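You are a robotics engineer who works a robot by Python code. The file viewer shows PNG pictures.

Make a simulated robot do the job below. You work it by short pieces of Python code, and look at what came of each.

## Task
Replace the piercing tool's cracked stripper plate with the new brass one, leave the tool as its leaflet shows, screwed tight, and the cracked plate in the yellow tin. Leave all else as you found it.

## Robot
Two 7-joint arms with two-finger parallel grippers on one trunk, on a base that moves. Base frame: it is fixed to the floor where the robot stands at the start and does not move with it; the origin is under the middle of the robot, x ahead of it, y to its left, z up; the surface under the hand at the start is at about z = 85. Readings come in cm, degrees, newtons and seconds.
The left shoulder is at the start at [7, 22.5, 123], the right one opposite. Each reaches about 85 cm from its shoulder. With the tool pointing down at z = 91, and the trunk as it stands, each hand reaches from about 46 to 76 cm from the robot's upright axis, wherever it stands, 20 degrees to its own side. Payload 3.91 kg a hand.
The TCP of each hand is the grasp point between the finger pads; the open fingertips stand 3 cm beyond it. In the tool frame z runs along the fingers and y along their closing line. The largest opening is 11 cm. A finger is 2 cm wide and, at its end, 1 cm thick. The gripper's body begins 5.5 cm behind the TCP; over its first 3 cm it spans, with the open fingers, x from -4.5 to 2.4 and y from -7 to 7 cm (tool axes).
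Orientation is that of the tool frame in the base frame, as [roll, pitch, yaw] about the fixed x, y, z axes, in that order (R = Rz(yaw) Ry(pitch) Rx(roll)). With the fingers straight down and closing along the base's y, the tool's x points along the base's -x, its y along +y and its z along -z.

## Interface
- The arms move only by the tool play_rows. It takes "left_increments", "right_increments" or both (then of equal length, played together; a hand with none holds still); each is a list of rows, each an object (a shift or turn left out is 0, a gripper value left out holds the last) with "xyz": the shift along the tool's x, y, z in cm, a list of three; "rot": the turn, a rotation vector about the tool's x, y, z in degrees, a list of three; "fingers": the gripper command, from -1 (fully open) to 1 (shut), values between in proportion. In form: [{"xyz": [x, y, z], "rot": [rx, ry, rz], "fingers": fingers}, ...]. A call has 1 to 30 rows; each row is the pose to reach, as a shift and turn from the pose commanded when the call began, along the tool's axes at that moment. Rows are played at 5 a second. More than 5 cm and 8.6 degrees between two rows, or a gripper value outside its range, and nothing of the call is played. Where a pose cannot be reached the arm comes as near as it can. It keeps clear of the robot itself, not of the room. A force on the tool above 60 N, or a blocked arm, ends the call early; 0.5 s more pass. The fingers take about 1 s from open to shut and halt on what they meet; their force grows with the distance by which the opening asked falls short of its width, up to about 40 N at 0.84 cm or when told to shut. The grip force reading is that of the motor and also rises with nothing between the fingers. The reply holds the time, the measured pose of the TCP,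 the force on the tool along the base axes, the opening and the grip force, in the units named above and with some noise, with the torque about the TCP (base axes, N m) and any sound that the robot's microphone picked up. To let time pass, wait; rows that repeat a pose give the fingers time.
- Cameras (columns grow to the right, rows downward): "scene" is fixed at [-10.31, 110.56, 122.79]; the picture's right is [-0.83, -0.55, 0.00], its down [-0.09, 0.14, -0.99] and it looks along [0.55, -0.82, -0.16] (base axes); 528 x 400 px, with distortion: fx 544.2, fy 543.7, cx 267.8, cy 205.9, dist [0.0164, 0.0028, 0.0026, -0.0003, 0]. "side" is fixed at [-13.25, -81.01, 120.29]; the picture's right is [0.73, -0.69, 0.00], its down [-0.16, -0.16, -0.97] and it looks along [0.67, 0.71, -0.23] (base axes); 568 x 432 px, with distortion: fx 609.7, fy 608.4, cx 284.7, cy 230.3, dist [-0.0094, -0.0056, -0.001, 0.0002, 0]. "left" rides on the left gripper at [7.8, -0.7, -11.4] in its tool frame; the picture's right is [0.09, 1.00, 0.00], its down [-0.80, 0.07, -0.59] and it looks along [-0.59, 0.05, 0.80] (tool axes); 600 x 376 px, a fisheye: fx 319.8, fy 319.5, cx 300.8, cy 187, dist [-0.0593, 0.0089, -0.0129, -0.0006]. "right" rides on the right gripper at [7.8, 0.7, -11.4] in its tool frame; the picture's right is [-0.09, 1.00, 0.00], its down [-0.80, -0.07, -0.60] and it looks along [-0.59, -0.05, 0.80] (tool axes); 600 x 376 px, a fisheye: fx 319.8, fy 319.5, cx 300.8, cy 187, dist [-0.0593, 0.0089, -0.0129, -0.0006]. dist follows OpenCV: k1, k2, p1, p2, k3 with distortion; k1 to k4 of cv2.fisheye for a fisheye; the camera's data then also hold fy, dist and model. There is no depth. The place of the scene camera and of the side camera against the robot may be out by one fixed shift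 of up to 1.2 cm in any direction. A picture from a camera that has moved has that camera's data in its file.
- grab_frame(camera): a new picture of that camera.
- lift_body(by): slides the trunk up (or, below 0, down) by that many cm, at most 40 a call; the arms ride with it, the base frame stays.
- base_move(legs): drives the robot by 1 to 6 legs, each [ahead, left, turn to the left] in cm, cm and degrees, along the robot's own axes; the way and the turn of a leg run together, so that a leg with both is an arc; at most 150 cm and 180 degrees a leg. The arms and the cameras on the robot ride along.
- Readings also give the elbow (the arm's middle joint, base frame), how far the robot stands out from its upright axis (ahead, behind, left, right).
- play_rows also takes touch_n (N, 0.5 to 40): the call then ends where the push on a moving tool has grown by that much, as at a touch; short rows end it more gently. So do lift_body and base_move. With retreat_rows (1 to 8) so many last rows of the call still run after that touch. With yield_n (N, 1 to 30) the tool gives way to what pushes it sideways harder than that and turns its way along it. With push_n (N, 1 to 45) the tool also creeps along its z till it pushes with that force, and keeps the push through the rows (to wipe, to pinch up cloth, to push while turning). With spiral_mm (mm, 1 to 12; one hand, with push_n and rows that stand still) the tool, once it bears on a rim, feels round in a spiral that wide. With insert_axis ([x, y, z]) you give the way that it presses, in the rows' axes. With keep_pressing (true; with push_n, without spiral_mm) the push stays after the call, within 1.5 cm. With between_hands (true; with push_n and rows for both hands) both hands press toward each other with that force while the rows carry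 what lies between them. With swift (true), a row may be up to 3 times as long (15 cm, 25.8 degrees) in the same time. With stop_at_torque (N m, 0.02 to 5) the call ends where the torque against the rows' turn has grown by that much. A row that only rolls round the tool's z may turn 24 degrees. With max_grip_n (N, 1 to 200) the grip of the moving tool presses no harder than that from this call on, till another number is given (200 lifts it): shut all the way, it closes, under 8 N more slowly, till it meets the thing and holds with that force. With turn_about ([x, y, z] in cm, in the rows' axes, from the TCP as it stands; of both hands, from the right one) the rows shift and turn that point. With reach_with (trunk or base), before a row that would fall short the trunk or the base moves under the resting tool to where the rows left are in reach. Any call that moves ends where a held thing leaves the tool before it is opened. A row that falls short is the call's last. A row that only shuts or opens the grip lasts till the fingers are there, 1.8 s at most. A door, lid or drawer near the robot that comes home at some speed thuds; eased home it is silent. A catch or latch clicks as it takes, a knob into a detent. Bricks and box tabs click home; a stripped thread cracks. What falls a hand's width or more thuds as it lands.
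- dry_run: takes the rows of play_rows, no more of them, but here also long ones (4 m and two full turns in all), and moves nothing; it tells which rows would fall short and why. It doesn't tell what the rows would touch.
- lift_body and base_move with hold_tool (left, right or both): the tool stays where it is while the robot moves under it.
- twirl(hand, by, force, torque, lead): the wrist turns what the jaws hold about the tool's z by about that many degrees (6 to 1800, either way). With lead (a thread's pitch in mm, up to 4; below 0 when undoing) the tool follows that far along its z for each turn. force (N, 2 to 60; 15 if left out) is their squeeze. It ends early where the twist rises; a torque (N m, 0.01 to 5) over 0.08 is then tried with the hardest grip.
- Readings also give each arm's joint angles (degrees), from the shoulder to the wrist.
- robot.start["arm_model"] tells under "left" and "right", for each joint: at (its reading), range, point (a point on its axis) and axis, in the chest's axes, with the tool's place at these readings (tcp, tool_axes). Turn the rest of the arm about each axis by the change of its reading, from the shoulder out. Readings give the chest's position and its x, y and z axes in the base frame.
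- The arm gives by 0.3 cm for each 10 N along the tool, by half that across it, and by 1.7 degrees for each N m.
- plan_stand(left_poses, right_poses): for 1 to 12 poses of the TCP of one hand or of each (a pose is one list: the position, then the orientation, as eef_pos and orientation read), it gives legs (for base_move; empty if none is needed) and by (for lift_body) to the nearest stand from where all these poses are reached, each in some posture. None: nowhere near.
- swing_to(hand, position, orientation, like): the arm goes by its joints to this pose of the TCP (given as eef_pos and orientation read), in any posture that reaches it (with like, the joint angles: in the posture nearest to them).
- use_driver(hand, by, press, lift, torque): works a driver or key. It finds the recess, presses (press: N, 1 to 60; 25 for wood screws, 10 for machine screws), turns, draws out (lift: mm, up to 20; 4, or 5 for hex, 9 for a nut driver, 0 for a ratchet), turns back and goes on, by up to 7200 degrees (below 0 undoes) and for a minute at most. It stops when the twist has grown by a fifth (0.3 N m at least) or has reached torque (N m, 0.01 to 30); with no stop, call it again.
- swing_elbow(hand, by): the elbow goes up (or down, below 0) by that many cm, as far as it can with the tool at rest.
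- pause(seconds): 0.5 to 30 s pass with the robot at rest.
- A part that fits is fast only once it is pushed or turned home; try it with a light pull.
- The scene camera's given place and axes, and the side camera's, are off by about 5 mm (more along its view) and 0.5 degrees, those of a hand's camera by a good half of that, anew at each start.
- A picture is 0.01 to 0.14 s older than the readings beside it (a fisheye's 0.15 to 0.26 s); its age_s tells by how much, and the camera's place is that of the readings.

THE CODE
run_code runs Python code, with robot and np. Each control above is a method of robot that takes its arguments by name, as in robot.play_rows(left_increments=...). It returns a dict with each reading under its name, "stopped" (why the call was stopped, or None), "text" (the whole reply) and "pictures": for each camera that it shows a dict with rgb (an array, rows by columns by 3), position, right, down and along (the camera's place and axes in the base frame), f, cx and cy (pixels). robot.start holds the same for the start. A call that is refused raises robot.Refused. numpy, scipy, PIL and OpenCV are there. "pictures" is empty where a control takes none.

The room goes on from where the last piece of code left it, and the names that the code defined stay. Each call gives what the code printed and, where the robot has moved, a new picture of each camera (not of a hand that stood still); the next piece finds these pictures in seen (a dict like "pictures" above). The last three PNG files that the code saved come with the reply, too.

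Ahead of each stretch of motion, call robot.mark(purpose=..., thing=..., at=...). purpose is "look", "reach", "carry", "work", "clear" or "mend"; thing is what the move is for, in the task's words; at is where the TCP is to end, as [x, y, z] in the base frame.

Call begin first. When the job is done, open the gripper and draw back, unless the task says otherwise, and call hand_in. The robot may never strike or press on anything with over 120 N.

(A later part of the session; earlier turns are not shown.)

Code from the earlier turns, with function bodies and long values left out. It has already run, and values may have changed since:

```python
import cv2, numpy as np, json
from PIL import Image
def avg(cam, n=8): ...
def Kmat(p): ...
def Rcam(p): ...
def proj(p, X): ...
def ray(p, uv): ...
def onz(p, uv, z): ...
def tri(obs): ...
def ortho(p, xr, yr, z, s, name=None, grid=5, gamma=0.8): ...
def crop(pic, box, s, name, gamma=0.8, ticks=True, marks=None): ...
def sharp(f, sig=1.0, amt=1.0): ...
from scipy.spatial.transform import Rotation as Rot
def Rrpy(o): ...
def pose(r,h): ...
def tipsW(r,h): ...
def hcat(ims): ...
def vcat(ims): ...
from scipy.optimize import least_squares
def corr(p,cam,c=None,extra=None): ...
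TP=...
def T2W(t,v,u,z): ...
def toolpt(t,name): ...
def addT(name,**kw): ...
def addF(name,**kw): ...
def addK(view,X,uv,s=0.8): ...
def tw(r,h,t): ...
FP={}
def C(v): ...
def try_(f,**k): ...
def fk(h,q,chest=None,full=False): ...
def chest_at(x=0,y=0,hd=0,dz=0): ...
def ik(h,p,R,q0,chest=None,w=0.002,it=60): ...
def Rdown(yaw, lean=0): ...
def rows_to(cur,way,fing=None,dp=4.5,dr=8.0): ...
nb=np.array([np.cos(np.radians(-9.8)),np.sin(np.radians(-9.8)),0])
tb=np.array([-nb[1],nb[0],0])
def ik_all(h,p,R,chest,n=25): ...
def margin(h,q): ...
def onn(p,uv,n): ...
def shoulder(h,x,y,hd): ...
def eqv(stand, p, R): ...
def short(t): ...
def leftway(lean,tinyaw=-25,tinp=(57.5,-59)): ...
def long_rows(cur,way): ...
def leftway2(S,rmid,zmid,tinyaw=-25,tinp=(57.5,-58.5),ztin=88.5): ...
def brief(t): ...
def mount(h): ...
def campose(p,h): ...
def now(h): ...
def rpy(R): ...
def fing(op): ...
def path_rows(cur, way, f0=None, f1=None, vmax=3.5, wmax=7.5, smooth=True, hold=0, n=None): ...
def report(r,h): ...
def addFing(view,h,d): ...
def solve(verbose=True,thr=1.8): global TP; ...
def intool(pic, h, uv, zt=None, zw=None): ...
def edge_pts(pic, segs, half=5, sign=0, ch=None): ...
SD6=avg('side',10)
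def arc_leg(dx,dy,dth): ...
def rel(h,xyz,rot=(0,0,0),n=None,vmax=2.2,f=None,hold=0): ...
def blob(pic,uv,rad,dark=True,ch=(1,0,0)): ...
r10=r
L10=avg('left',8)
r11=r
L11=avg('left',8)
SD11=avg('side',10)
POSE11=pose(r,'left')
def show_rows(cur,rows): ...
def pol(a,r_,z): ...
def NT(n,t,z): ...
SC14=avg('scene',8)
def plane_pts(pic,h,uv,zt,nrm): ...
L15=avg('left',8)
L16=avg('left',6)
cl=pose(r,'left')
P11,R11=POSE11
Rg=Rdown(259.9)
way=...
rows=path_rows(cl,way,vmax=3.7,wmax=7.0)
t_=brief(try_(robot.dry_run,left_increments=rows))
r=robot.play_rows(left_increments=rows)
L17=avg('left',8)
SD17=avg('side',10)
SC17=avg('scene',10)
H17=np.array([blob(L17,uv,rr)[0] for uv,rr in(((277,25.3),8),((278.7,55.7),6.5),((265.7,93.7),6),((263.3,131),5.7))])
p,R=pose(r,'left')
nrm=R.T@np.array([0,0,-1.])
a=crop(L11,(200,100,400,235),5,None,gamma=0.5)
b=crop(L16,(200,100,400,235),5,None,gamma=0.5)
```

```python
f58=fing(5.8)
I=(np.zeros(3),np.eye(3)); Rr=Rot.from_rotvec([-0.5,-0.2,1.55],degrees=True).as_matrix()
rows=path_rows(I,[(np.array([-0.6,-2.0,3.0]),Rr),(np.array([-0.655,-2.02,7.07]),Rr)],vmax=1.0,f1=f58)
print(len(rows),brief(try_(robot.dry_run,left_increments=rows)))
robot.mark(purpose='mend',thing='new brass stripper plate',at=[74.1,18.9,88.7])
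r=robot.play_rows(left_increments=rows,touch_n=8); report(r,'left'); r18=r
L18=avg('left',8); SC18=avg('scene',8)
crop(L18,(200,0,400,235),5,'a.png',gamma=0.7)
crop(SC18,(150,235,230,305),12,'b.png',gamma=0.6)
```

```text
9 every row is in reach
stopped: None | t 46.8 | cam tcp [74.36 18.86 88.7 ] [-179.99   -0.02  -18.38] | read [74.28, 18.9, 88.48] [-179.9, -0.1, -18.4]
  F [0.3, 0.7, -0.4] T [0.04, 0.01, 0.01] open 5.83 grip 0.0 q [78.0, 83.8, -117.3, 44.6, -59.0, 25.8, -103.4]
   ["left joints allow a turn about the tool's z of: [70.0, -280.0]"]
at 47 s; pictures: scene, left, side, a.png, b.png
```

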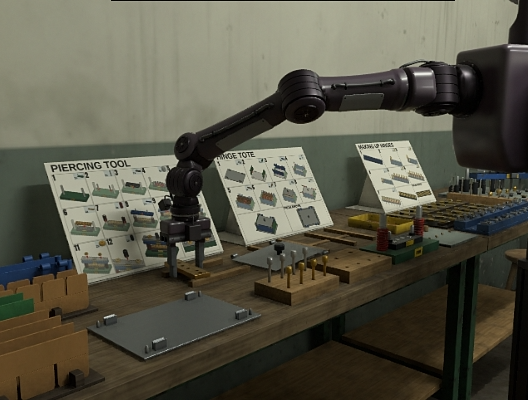

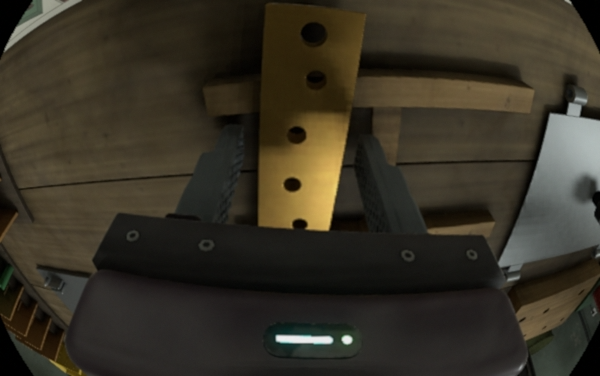

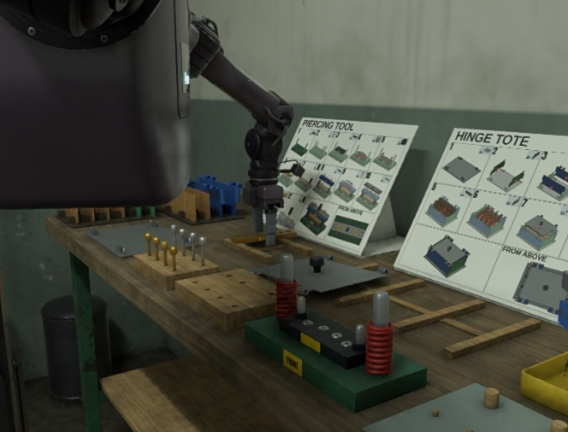

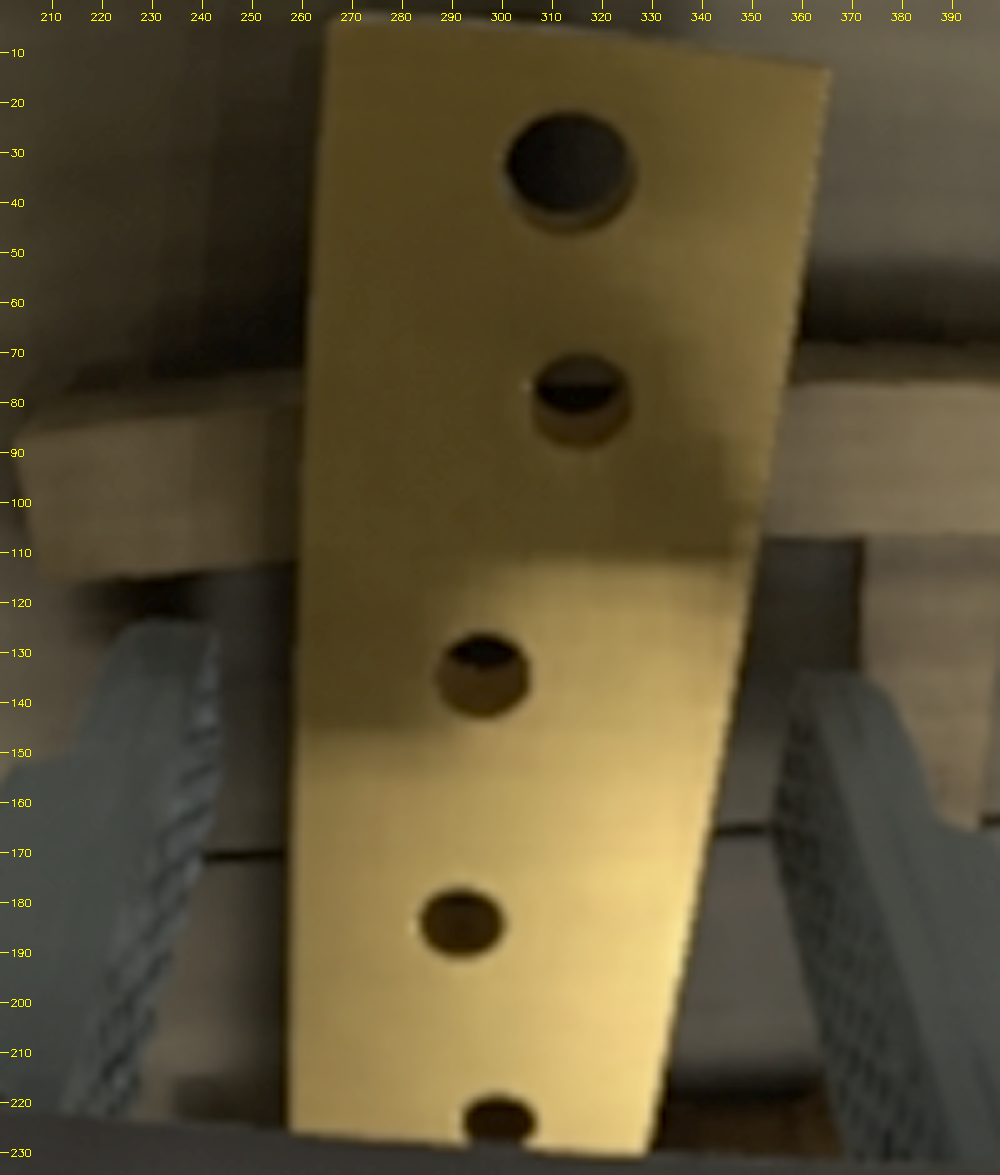

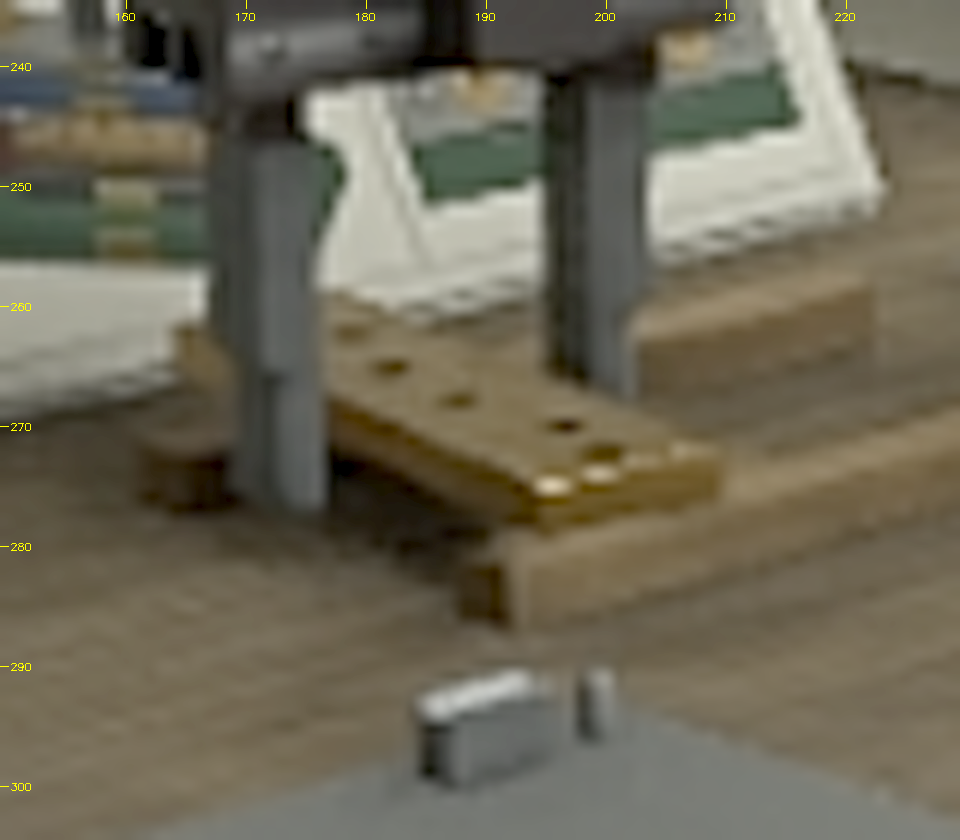

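```python
PM={'cL':(7.27,-1.99),'cR':(7.27,1.99),'D1':(6.04,0),'h1':(4.06,0.29),'h2':(1.37,-0.29),'h3':(-1.37,-0.29),'h4':(-4.06,0.29)}
def fit_plate(pic,obs,free=False,z0=2.2):
    q=corr(pic,'left'); p,R=campose(pic,'left'); ks=list(obs)
    def res(x):
        Rp=Rot.from_rotvec(x[3:6],degrees=True).as_matrix(); X=x[:3]+np.array([[*PM[k],0] for k in ks])@Rp.T
        return np.r_[((proj(q,p+X@R.T)-np.array([obs[k] for k in ks]))/0.35).ravel(),x[3:5]/(2.0 if free else 0.01)]
    s=least_squares(res,[0,0,z0,0,0,0]); return np.round(s.x,3),np.round(np.sqrt(np.mean((s.fun[:-2]*0.35)**2)),2)
o11={'cL':(266,1.5),'cR':(362.5,11),'D1':(312.7,31.2),'h1':(315,75),'h2':(296.3,127.8),'h3':(292,176),'h4':(299.3,216)}
o15={'cL':(266.7,3),'cR':(361.5,12.3),'D1':(312.4,32.8),'h1':(314.5,76.2),'h2':(295.5,128.1),'h3':(291.3,176),'h4':(298.1,215.4)}
o18={'cL':(265.3,2.7),'cR':(366,13.3),'D1':(313.8,34.2),'h1':(316,79.8),'h2':(296.3,134.6),'h3':(292,184.2),'h4':(299.6,224)}
for nm,pic,o in(('cracked held',L11,o11),('brass first',L15,o15),('brass now',L18,o18)): print(nm,fit_plate(pic,o),fit_plate(pic,o,True))
x=fit_plate(L18,o18)[0]; assert abs(x[1])<0.2 and 1.2<x[2]<1.9
r=robot.play_rows(left_increments=[{'fingers':1}]); report(r,'left'); r19=r
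L19=avg('left',6)
cl=pose(r,'left')
way=[([cl[0][0],cl[0][1],92.5],cl[1]),(pol(14,48,98),Rdown(-30)),(pol(-10,40,101.6),Rdown(-60)),([P11[0]+1.5,P11[1]+0.3,102.6],Rdown(261)),([P11[0],P11[1],101.3],Rg),([P11[0],P11[1],97.6],Rg)]
rows=path_rows(cl,way,vmax=2.8,wmax=5.5)
print(len(rows),brief(try_(robot.dry_run,left_increments=rows)))
```

```text
cracked held (array([-0.028,  0.014,  2.296,  0.   , -0.   , -0.15 ]), 0.32) (array([-0.031,  0.014,  2.304,  0.076, -0.244, -0.137]), 0.31)
brass first (array([-0.113, -0.018,  2.43 ,  0.   , -0.   ,  0.151]), 0.28) (array([-0.118, -0.017,  2.441,  0.985, -0.356,  0.196]), 0.25)
brass now (array([-0.058,  0.029,  1.655,  0.   , -0.   , -0.043]), 0.33) (array([-0.063,  0.03 ,  1.665,  0.181, -0.34 , -0.022]), 0.31)
stopped: None | t 48.0 | cam tcp [74.35 18.88 88.74] [-179.89    0.14  -18.39] | read [74.26, 18.95, 88.52] [-179.9, 0.2, -18.4]
  F [-0.2, 0.6, 0.4] T [0.03, -0.09, 0.03] open 3.97 grip 39.7 q [78.0, 83.8, -117.2, 44.5, -59.3, 25.7, -103.6]
   ["left joints allow a turn about the tool's z of: [70.0, -280.0]"]
29 every row is in reach
at 48 s; pictures: scene, left, side
```

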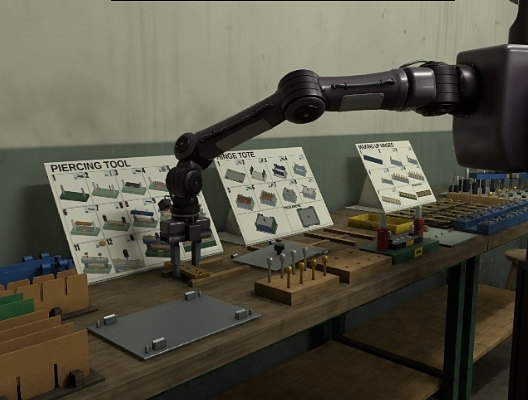

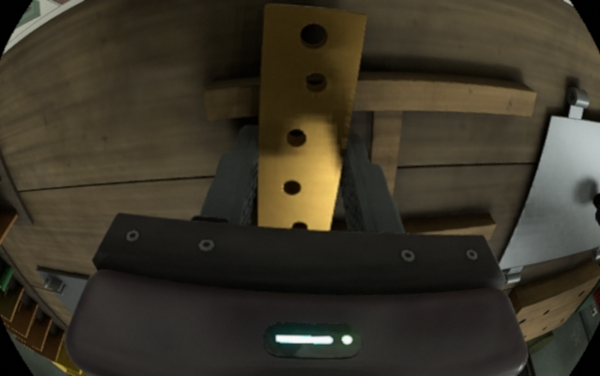

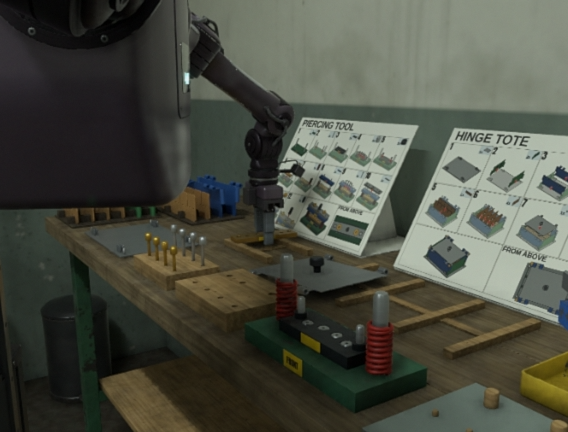

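```python
robot.mark(purpose='carry',thing='new brass stripper plate',at=[40.6,-31.55,92.4])
r=robot.play_rows(left_increments=rel('left',[0,0,-3.5],vmax=1.3)); report(r,'left'); r20=r
L20=avg('left',6)
a=crop(L19,(240,0,390,235),4,None,gamma=0.7); b=crop(L20,(240,0,390,235),4,None,gamma=0.7)
Image.fromarray(hcat([a,b])).save('a.png')
```

```text
stopped: None | t 49.2 | cam tcp [74.46 19.   92.21] [179.79   0.03 -18.29] | read [74.26, 19.0, 92.03] [179.9, 0.0, -18.4]
  F [-0.4, 0.6, -4.4] T [0.01, -0.04, -0.03] open 3.97 grip 40.3 q [84.9, 87.2, -113.3, 45.8, -68.5, 19.5, -109.5]
   ["left joints allow a turn about the tool's z of: [60.0, -280.0]"]
at 49 s; pictures: scene, left, side, a.png
```

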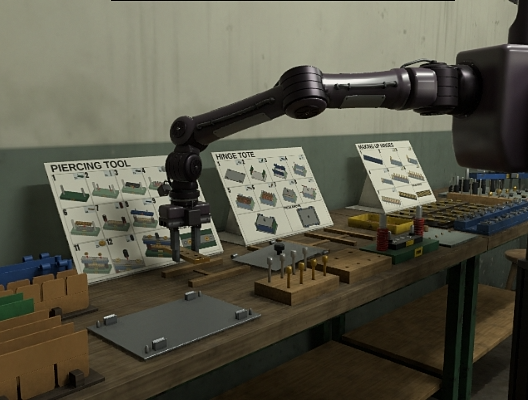

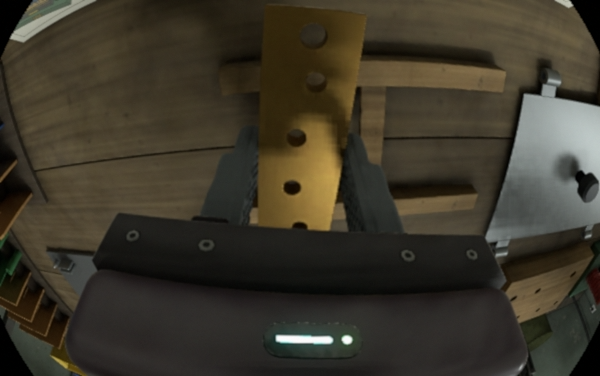

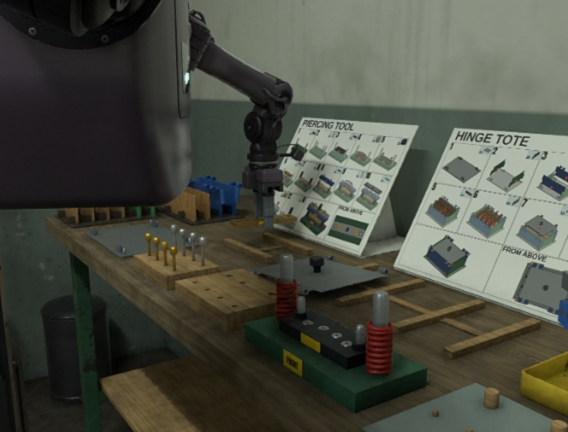

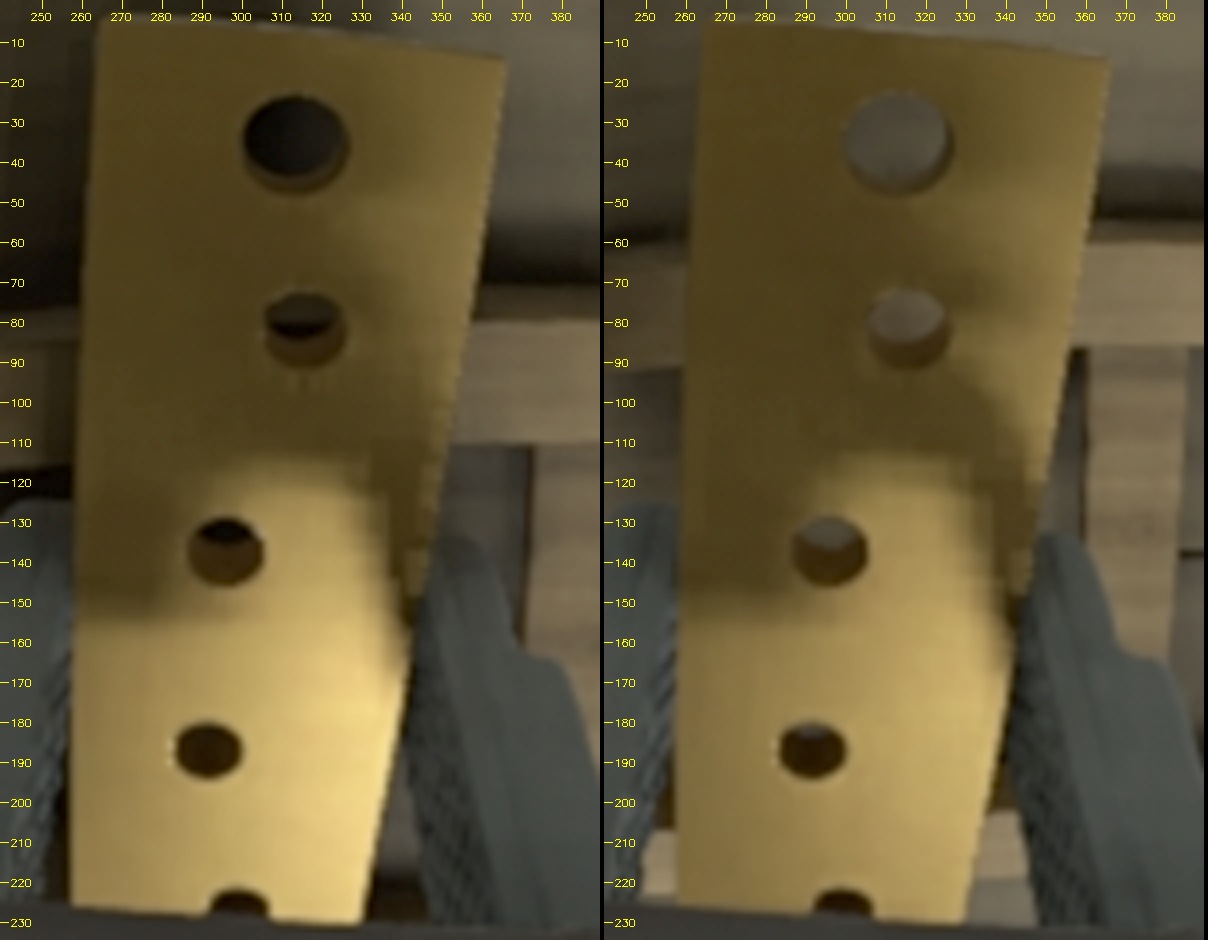

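```python
cl=pose(r,'left')
way=[(pol(17,49,96.5),Rdown(-30)),(pol(-10,40,101.6),Rdown(-60)),([P11[0]+1.5,P11[1]+0.3,102.8],Rdown(261)),([P11[0],P11[1],101.4],Rg),([P11[0],P11[1],97.6],Rg)]
rows=path_rows(cl,way,vmax=2.7,wmax=5.5)
t_=brief(try_(robot.dry_run,left_increments=rows)); print(len(rows),t_); assert 'every row' in t_
r=robot.play_rows(left_increments=rows); report(r,'left'); r21=r
L21=avg('left',8); SD21=avg('side',10); SC21=avg('scene',10)
crop(L21,(180,0,420,235),4,'a.png',gamma=0.6)
crop(SD21,(260,220,410,390),6,'b.png',gamma=0.5)
```

```text
29 every row is in reach
stopped: None | t 56.4 | cam tcp [ 40.75 -31.78  97.8 ] [179.85  -0.25 -99.77] | read [40.69, -31.64, 97.68] [179.8, -0.1, -99.9]
  F [-0.1, 0.3, -4.6] T [0.01, 0.03, 0.0] open 3.97 grip 39.4 q [105.4, 41.4, -118.6, 137.2, -68.8, -5.4, -61.4]
   ["left joints allow a turn about the tool's z of: [110.0, -230.0]"]
at 56 s; pictures: scene, left, side, a.png, b.png
```

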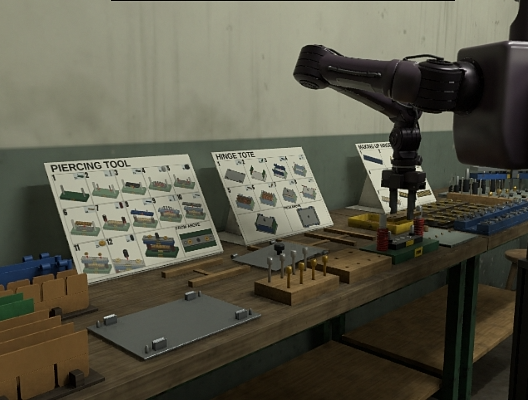

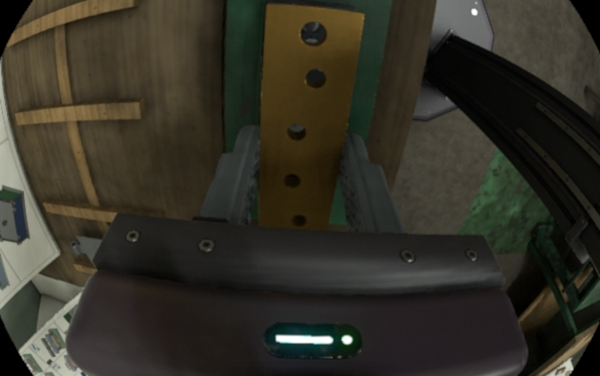

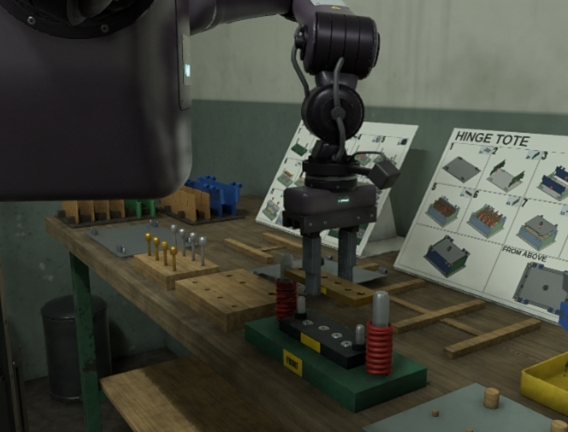

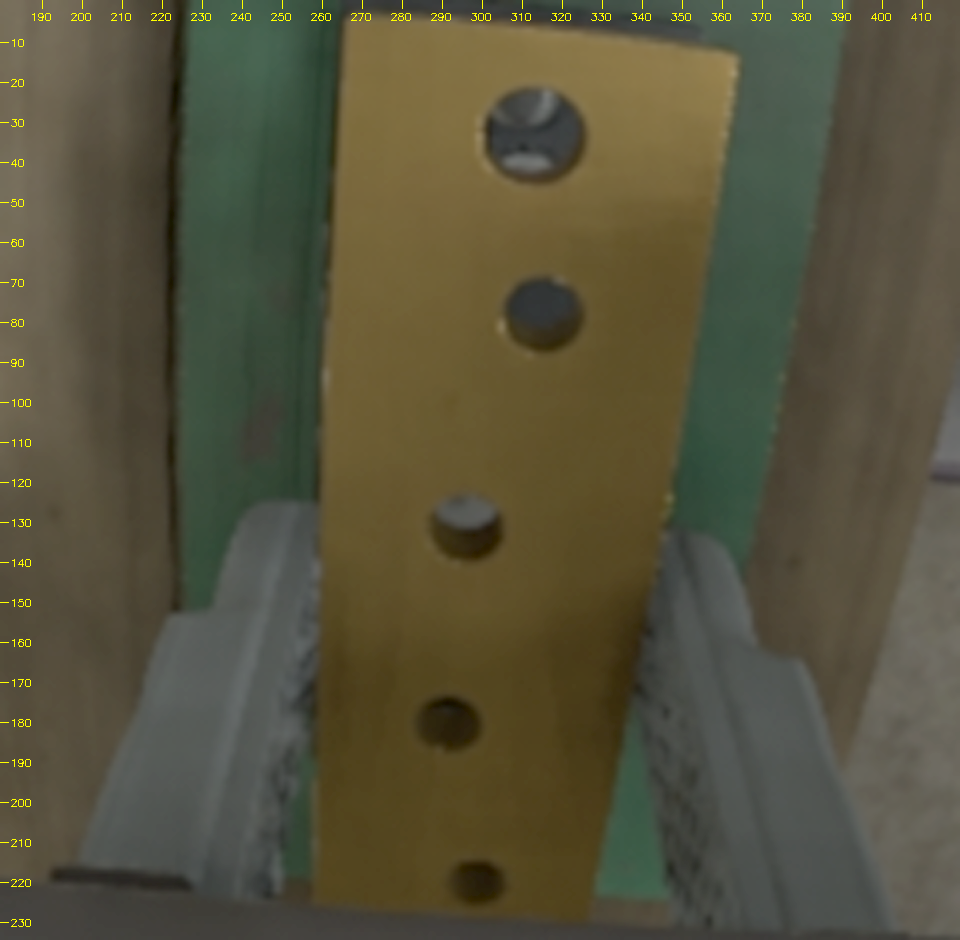

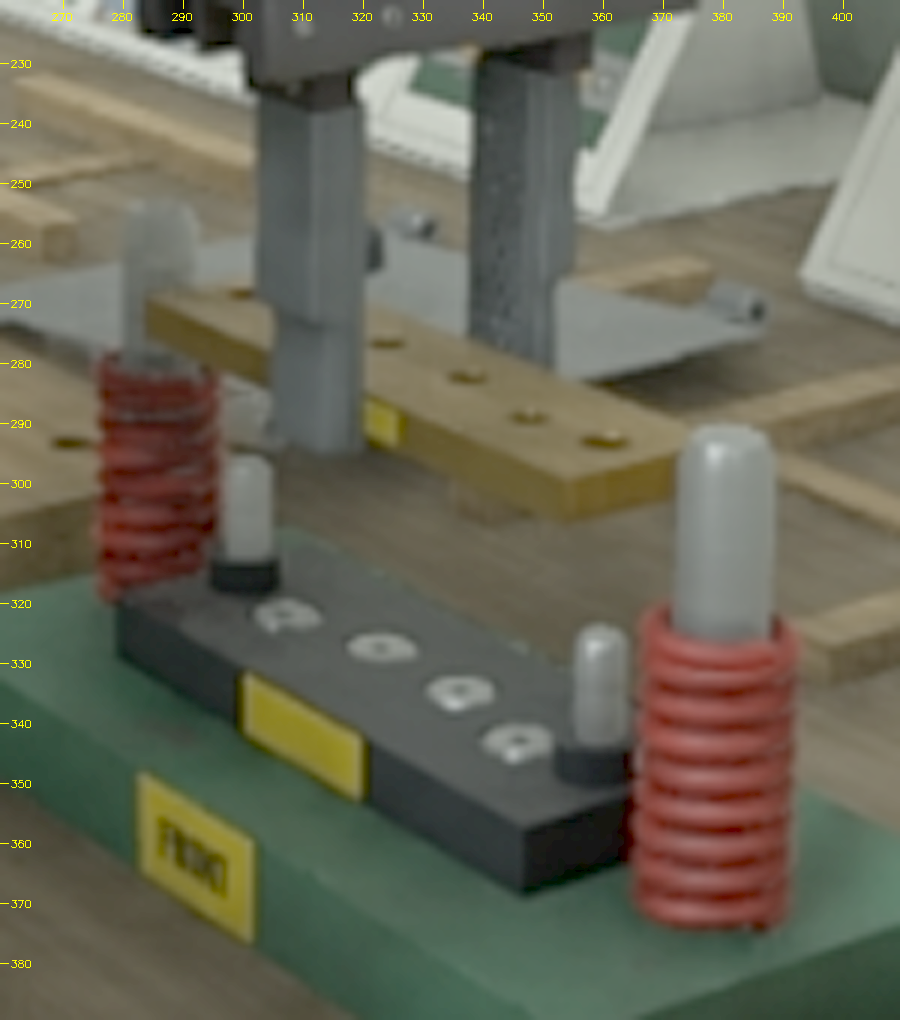

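```python
from scipy.ndimage import map_coordinates, gaussian_filter
def prep(pic):
    g=np.log(pic['f32']+8); return [gaussian_filter(g[...,c],0.8)-gaussian_filter(g[...,c],5) for c in range(3)]
def samp(G,uv): return np.stack([map_coordinates(g,[uv[:,1],uv[:,0]],order=1,mode='nearest') for g in G],1)
def moved(q,p,x):
    Rx=Rot.from_rotvec(x[3:],degrees=True).as_matrix(); o=dict(q)
    o['position']=p+x[:3]+Rx@(q['position']-p); o['right'],o['down'],o['along']=Rcam(q)@Rx.T; return o
def align(ref,new,h,X,okref,oknew,verbose=True):
    # true pose of the hand in `new`, in the frame where `ref` is exact
    qa,qb=corr(ref,h),corr(new,h); p,R=campose(new,h); Ga,Gb=prep(ref),prep(new)
    ua,ub=proj(qa,X),proj(qb,X); m=okref(ua)&oknew(ub); X=X[m]; A=samp(Ga,ua[m])
    x=np.zeros(6)
    for sg in (2.5,1.2,0):
        G1=[gaussian_filter(g,sg) if sg else g for g in Ga]; G2=[gaussian_filter(g,sg) if sg else g for g in Gb]; A=samp(G1,ua[m])
        f=lambda x: np.r_[(samp(G2,proj(moved(qb,p,x),X))-A).ravel()/0.03,x[:3]/0.3*3,x[3:]/0.15*3]
        x=least_squares(f,x,loss='soft_l1',diff_step=None,x_scale=[.1]*3+[.2]*3,jac='3-point').x
    B=samp(G2,proj(moved(qb,p,x),X))
    if verbose: print('  align',np.round(x,3),'n',m.sum(),'corr',np.corrcoef(A.ravel(),B.ravel())[0,1].round(3))
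    return p+x[:3],Rot.from_rotvec(x[3:],degrees=True).as_matrix()@R
def patch(v0,v1,u0,u1,z,s=0.12):
    V,U=np.meshgrid(np.arange(v0,v1,s),np.arange(u0,u1,s)); a=np.radians(TP['yaw'])
    V,U=V.ravel(),U.ravel(); return np.stack([TP['x']+V*np.cos(a)-U*np.sin(a),TP['y']+V*np.sin(a)+U*np.cos(a),np.full(V.size,z)],1)
def vu(X): d=np.array(X)-[TP['x'],TP['y'],0]; return np.round([d@nb,d@tb,d[2]],2)
print([vu(FP[k]) for k in('rail1Ln','rail1Rn','rail1Rf')],vu([54.26,-32,86]),vu([56.56,-18.7,86]))
XS=np.vstack([patch(3.6,5.7,-7,12.3,87.39),patch(-5.7,-3.6,-7,12.3,87.39),patch(-10.3,-7.5,-8,12,85,0.2),patch(8,12.5,-8,14,85,0.2),
              patch(13.2,26,-9.1,-6.9,86,0.15),patch(13.2,26,0.7,3.1,86,0.15),patch(13.2,26,14.1,16.5,86,0.2)])
def okL(uv,half=62):
    x,y=uv[:,0],uv[:,1]; body=y>(205+(x-110)*0.05)
    fingers=(y>116)&(np.abs(x-298)<half+12+(y-116)*0.42); plate=np.abs(x-(314-y*0.09))<(57-y*0.05)
    return (x>25)&(x<575)&(y>5)&~body&~fingers&~plate
p10,R10=campose(L10,'left')
o10={'cL':(265.5,2.5),'cR':(362.2,11.3)}
for k,(uv,rr) in {'h1':((314.5,76),9),'h2':((295.7,129),8.5),'h3':((291.7,177.3),8)}.items(): o10[k]=tuple(blob(L10,uv,rr)[0])
print(o10); x10=fit_plate(L10,o10)[0]; print('seated plate in hand',x10)
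seat=p10+R10@x10[:3]; Rseat=R10@Rot.from_rotvec(x10[3:],degrees=True).as_matrix(); print('seat',seat,rpy(Rseat))
o21={'cL':(265.5,2.7),'cR':(364.3,13),'D1':(313.2,33.2),'h1':(315.4,78),'h2':(296.2,131.2),'h3':(291.7,180.2),'h4':(298.9,220)}
x21=fit_plate(L21,o21)[0]; print('brass in hand',x21,fit_plate(L21,o21,True))
for nm,pic,xx in(('L11',L11,fit_plate(L11,o11)[0]),('L21',L21,x21)):
    p,R=align(L10,pic,'left',XS,okL,okL); c=p+R@xx[:3]; Rc=R@Rot.from_rotvec(xx[3:],degrees=True).as_matrix()
    print(nm,'hand',p.round(2),rpy(R),'plate->seat in seat axes',(Rseat.T@(seat-c)).round(3),'world',(seat-c).round(3),'rot',np.degrees(Rot.from_matrix(Rc.T@Rseat).as_rotvec()).round(2))
print('by readings',np.array(r10['left_eef_pos'])-r21['left_eef_pos'],np.array(r10['left_eef_pos'])-r11['left_eef_pos'])
```

```text
[array([13.55, -7.19, 85.95]), array([13.58, -8.72, 85.98]), array([32.34, -8.79, 86.01])] [13.53  2.03 86.  ] [13.53 15.52 86.  ]
{'cL': (265.5, 2.5), 'cR': (362.2, 11.3), 'h1': (314.8288067285789, 75.2176975643946), 'h2': (296.2185923787957, 127.99055726590726), 'h3': (291.7238910133843, 176.3141491395793)}
seated plate in hand [-0.065  0.008  2.344  0.     0.    -0.24 ]
seat [ 40.68347101 -31.55096697  90.72981696] [-179.94    0.11  -99.69]
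brass in hand [-0.074  0.009  2.003 -0.    -0.     0.04 ] (array([-0.076,  0.01 ,  2.006, -0.231, -0.105,  0.038]), 0.38)
  align [ 0.117  0.023  0.058  0.118 -0.152  0.271] n 6996 corr 0.885
L11 hand [ 40.59 -31.52  95.61] [-179.85   -0.14  -99.8 ] plate->seat in seat axes [ 0.039 -0.098  2.584] world [ 0.093 -0.051 -2.584] rot [-0.1  -0.25  0.04]
  align [-0.082  0.001 -0.054  0.039 -0.258  0.133] n 6760 corr 0.857
L21 hand [ 40.67 -31.78  97.74] [-179.9    -0.16  -99.64] plate->seat in seat axes [-0.15   0.026  5.011] world [ 0.006  0.16  -5.011] rot [-0.04 -0.27  0.01]
by readings [-0.04  0.08 -4.71] [ 0.04 -0.04 -2.56]
at 56 s; pictures: none, as the robot has not moved
```

```python
p,R=pose(r,'left'); d=R.T@np.array([0.0,0.14,0]); dn=R.T@np.array([0,0,-1.])
rows=[]
for z,k in ((0.5,0.4),(1.0,0.8),(1.5,1),(2.0,1),(2.5,1),(2.85,1),(3.15,1),(3.45,1),(3.8,1),(4.2,1),(4.55,1),(4.8,1),(5.0,1),(5.2,1)):
    rows.append({'xyz':(d*k+dn*z).tolist(),'rot':[-0.04*k,-0.15*k,0.0]})
r=robot.play_rows(left_increments=rows,touch_n=8); report(r,'left'); r22=r
L22=avg('left',8); SD22=avg('side',10)
crop(L22,(180,0,420,235),4,'a.png',gamma=0.6)
crop(SD22,(260,240,410,390),7,'b.png',gamma=0.5)
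```

```text
stopped: stopped in row 9 (left hand): the force on the tool changed by as much as was asked; the commanded pose now lies on the row's line, as far along as the tool got | t 58.8 | cam tcp [ 40.74 -31.5   94.84] [179.77   0.12 -99.9 ] | read [40.75, -31.4, 94.71] [179.7, 0.3, -99.9]
  F [0.4, 0.1, -3.3] T [0.05, 0.0, -0.01] open 3.97 grip 40.2 q [100.8, 40.3, -121.3, 134.2, -66.5, -10.4, -63.8]
   ["left joints allow a turn about the tool's z of: [110.0, -240.0]", "stopped in row 9 (left hand): the force on the tool changed by as much as was asked; the commanded pose now lies on the row's line, as far along as the tool got"]
at 59 s; pictures: scene, left, side, a.png, b.png
```

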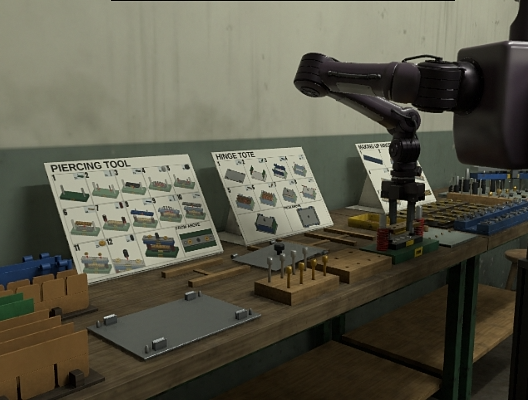

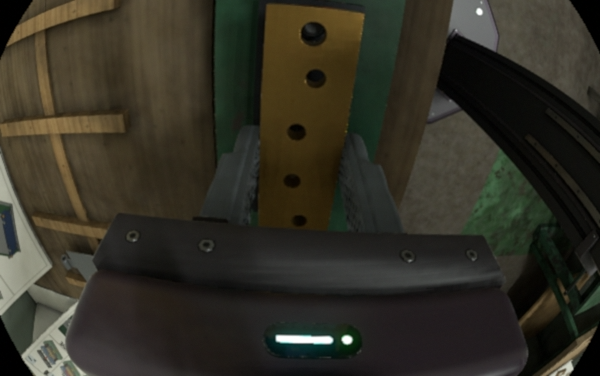

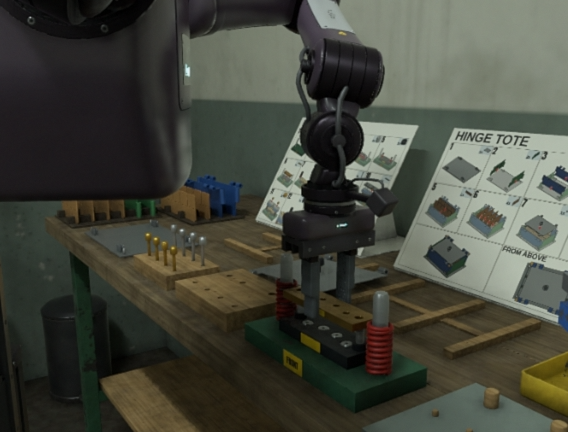

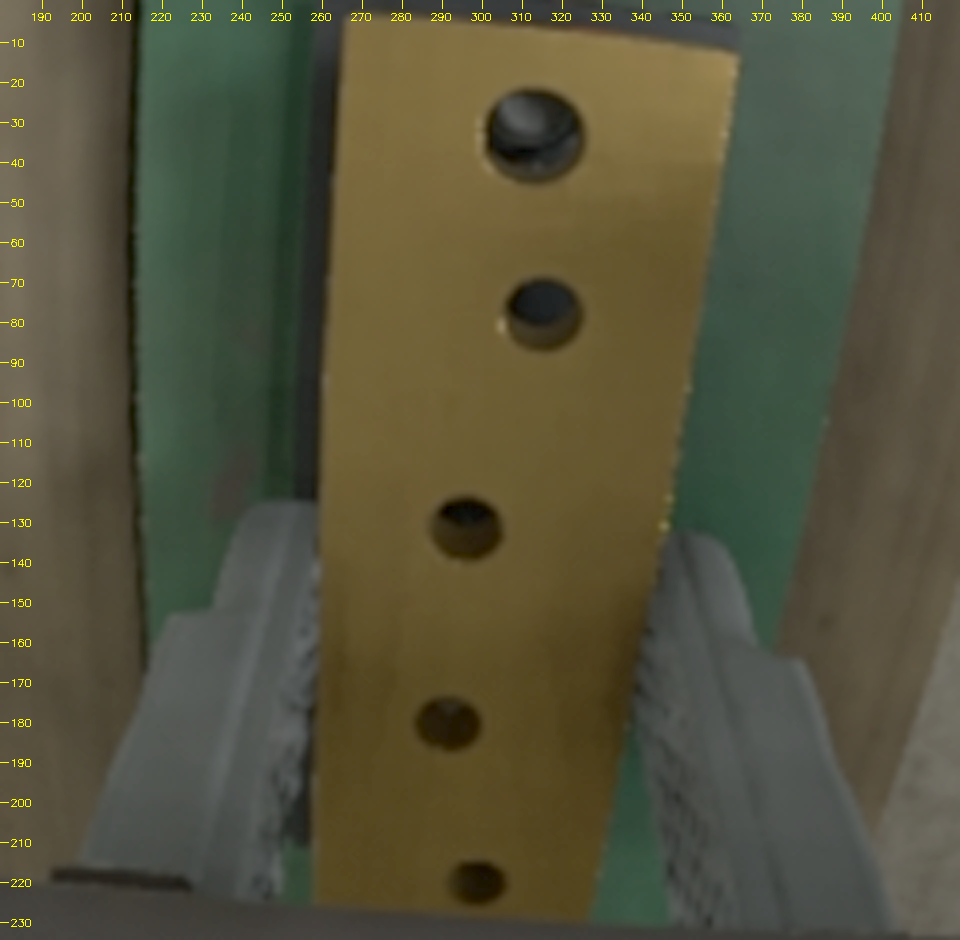

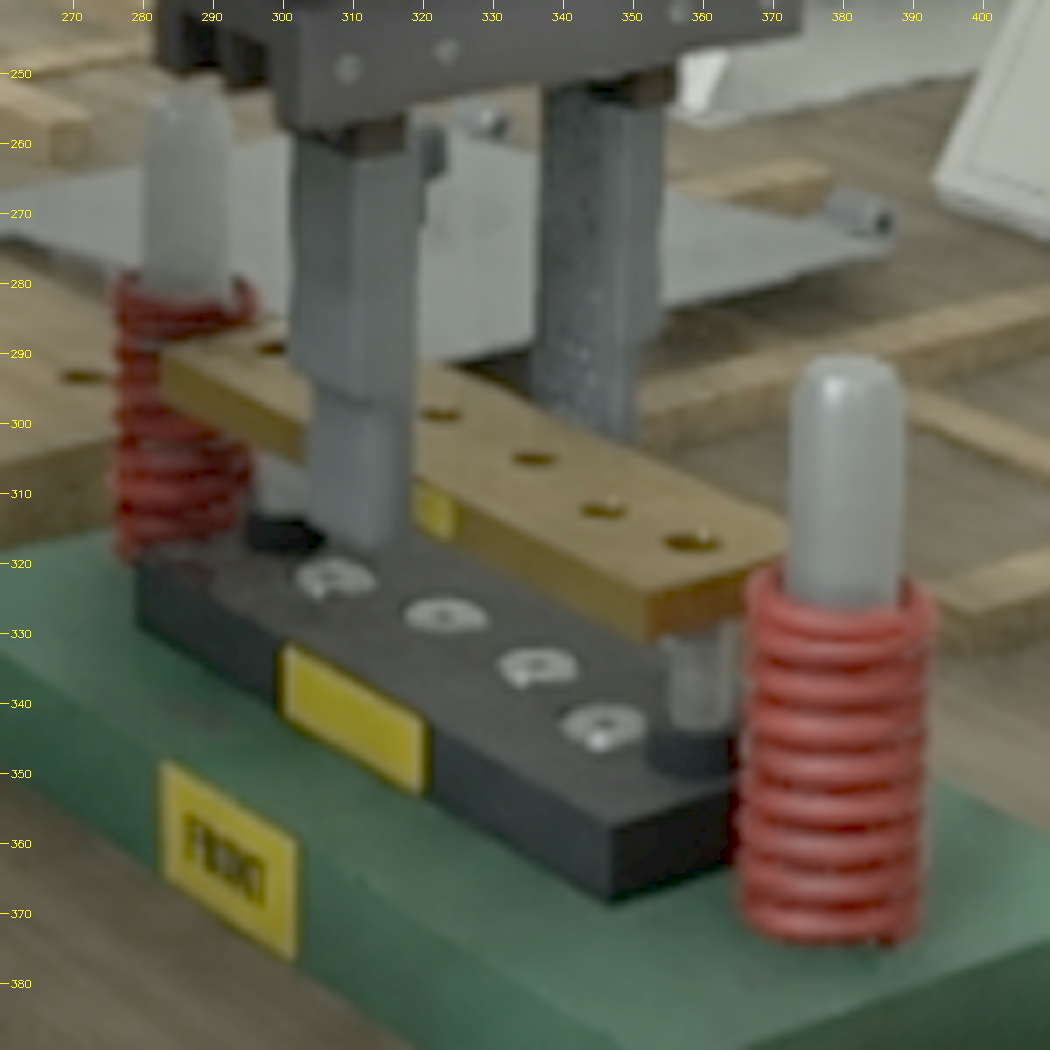

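```python
o22={'cL':(265.5,2.5),'cR':(364.3,12.8),'D1':(313.2,33.2),'h1':(315.4,78),'h2':(296.2,131.3),'h3':(291.7,180.2),'h4':(298.8,220)}
xx=fit_plate(L22,o22)[0]; print(xx)
p,R=align(L10,L22,'left',XS,okL,okL); c=p+R@xx[:3]; Rc=R@Rot.from_rotvec(xx[3:],degrees=True).as_matrix()
print('hand',p.round(2),rpy(R),'plate->seat in tool axes',(R.T@(seat-c)).round(3),'world',(seat-c).round(3),'rot',np.degrees(Rot.from_matrix(Rc.T@Rseat).as_rotvec()).round(2))
# side camera: holes against the vertical lines through the old plate's holes
q=corr(SD22,'side')
for nm,a,b in(('h1',(346.5,329.2),(345.8,312.5)),('h2',(336.3,321.2),(335.9,305.1)),('h3',(323,314.4),(322.6,298.7))):
    ha=blob(SD6,a,2.0)[0]; hb=blob(SD22,b,2.0)[0]; A=onz(q,ha,90.72)[0]; pr=proj(q,A+[0,0,2.04])[0]; print(nm,ha.round(2),hb.round(2),'expected',pr.round(2),'diff px',(hb-pr).round(2))
```

```text
[-0.068  0.008  1.991 -0.    -0.     0.049]
  align [ 0.007 -0.104 -0.03   0.061 -0.073  0.262] n 7022 corr 0.933
hand [ 40.74 -31.6   94.81] [179.83   0.19 -99.63] plate->seat in tool axes [0.041 0.049 2.088] world [-0.06  -0.025 -2.088] rot [0.23 0.08 0.  ]
h1 [347.01 327.71] [345.57 312.59] expected [347.35 312.07] diff px [-1.79  0.52]
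h2 [336.61 320.03] [335.93 305.14] expected [336.88 304.84] diff px [-0.96  0.3 ]
h3 [323.01 314.51] [319.95 298.62] expected [323.2  299.65] diff px [-3.24 -1.03]
at 59 s; pictures: none, as the robot has not moved
```

```python
L22=avg('left',24); q=corr(L22,'left'); p,R=campose(L22,'left')
def circ(c,rad,n=24): a=np.linspace(0,2*np.pi,n,endpoint=False); return np.array(c)+np.c_[rad*np.cos(a),rad*np.sin(a),0*a]
c0=xx[:3]+[6.04,0,0]
m=np.vstack([proj(q,p+circ(c0,0.53)@R.T),proj(q,p+circ(c0+[0,0,0.92],0.53)@R.T),proj(q,p+(c0+[0,0,0.88])@R.T)])
a=crop(L22,(295,15,332,52),16,None,gamma=0.6,marks=m); b=crop(L22,(295,15,332,52),16,None,gamma=0.6)
c=crop(L10,(295,15,332,52),16,None,gamma=0.6); d=crop(L11,(295,15,332,52),16,None,gamma=0.6)
Image.fromarray(vcat([hcat([a,b]),hcat([c,d])])).save('a.png')
SD22=avg('side',20)
a=crop(SD6,(340,305,380,355),12,None,gamma=0.5); b=crop(SD22,(340,305,380,355),12,None,gamma=0.5); c=crop(SD11,(340,305,380,355),12,None,gamma=0.5)
a2=crop(SD6,(278,280,318,325),12,None,gamma=0.5); b2=crop(SD22,(278,280,318,325),12,None,gamma=0.5); c2=crop(SD11,(278,280,318,325),12,None,gamma=0.5)
Image.fromarray(vcat([hcat([a,b,c]),hcat([a2,b2,c2])])).save('b.png')
```

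```text
at 59 s; pictures: a.png, b.png
```

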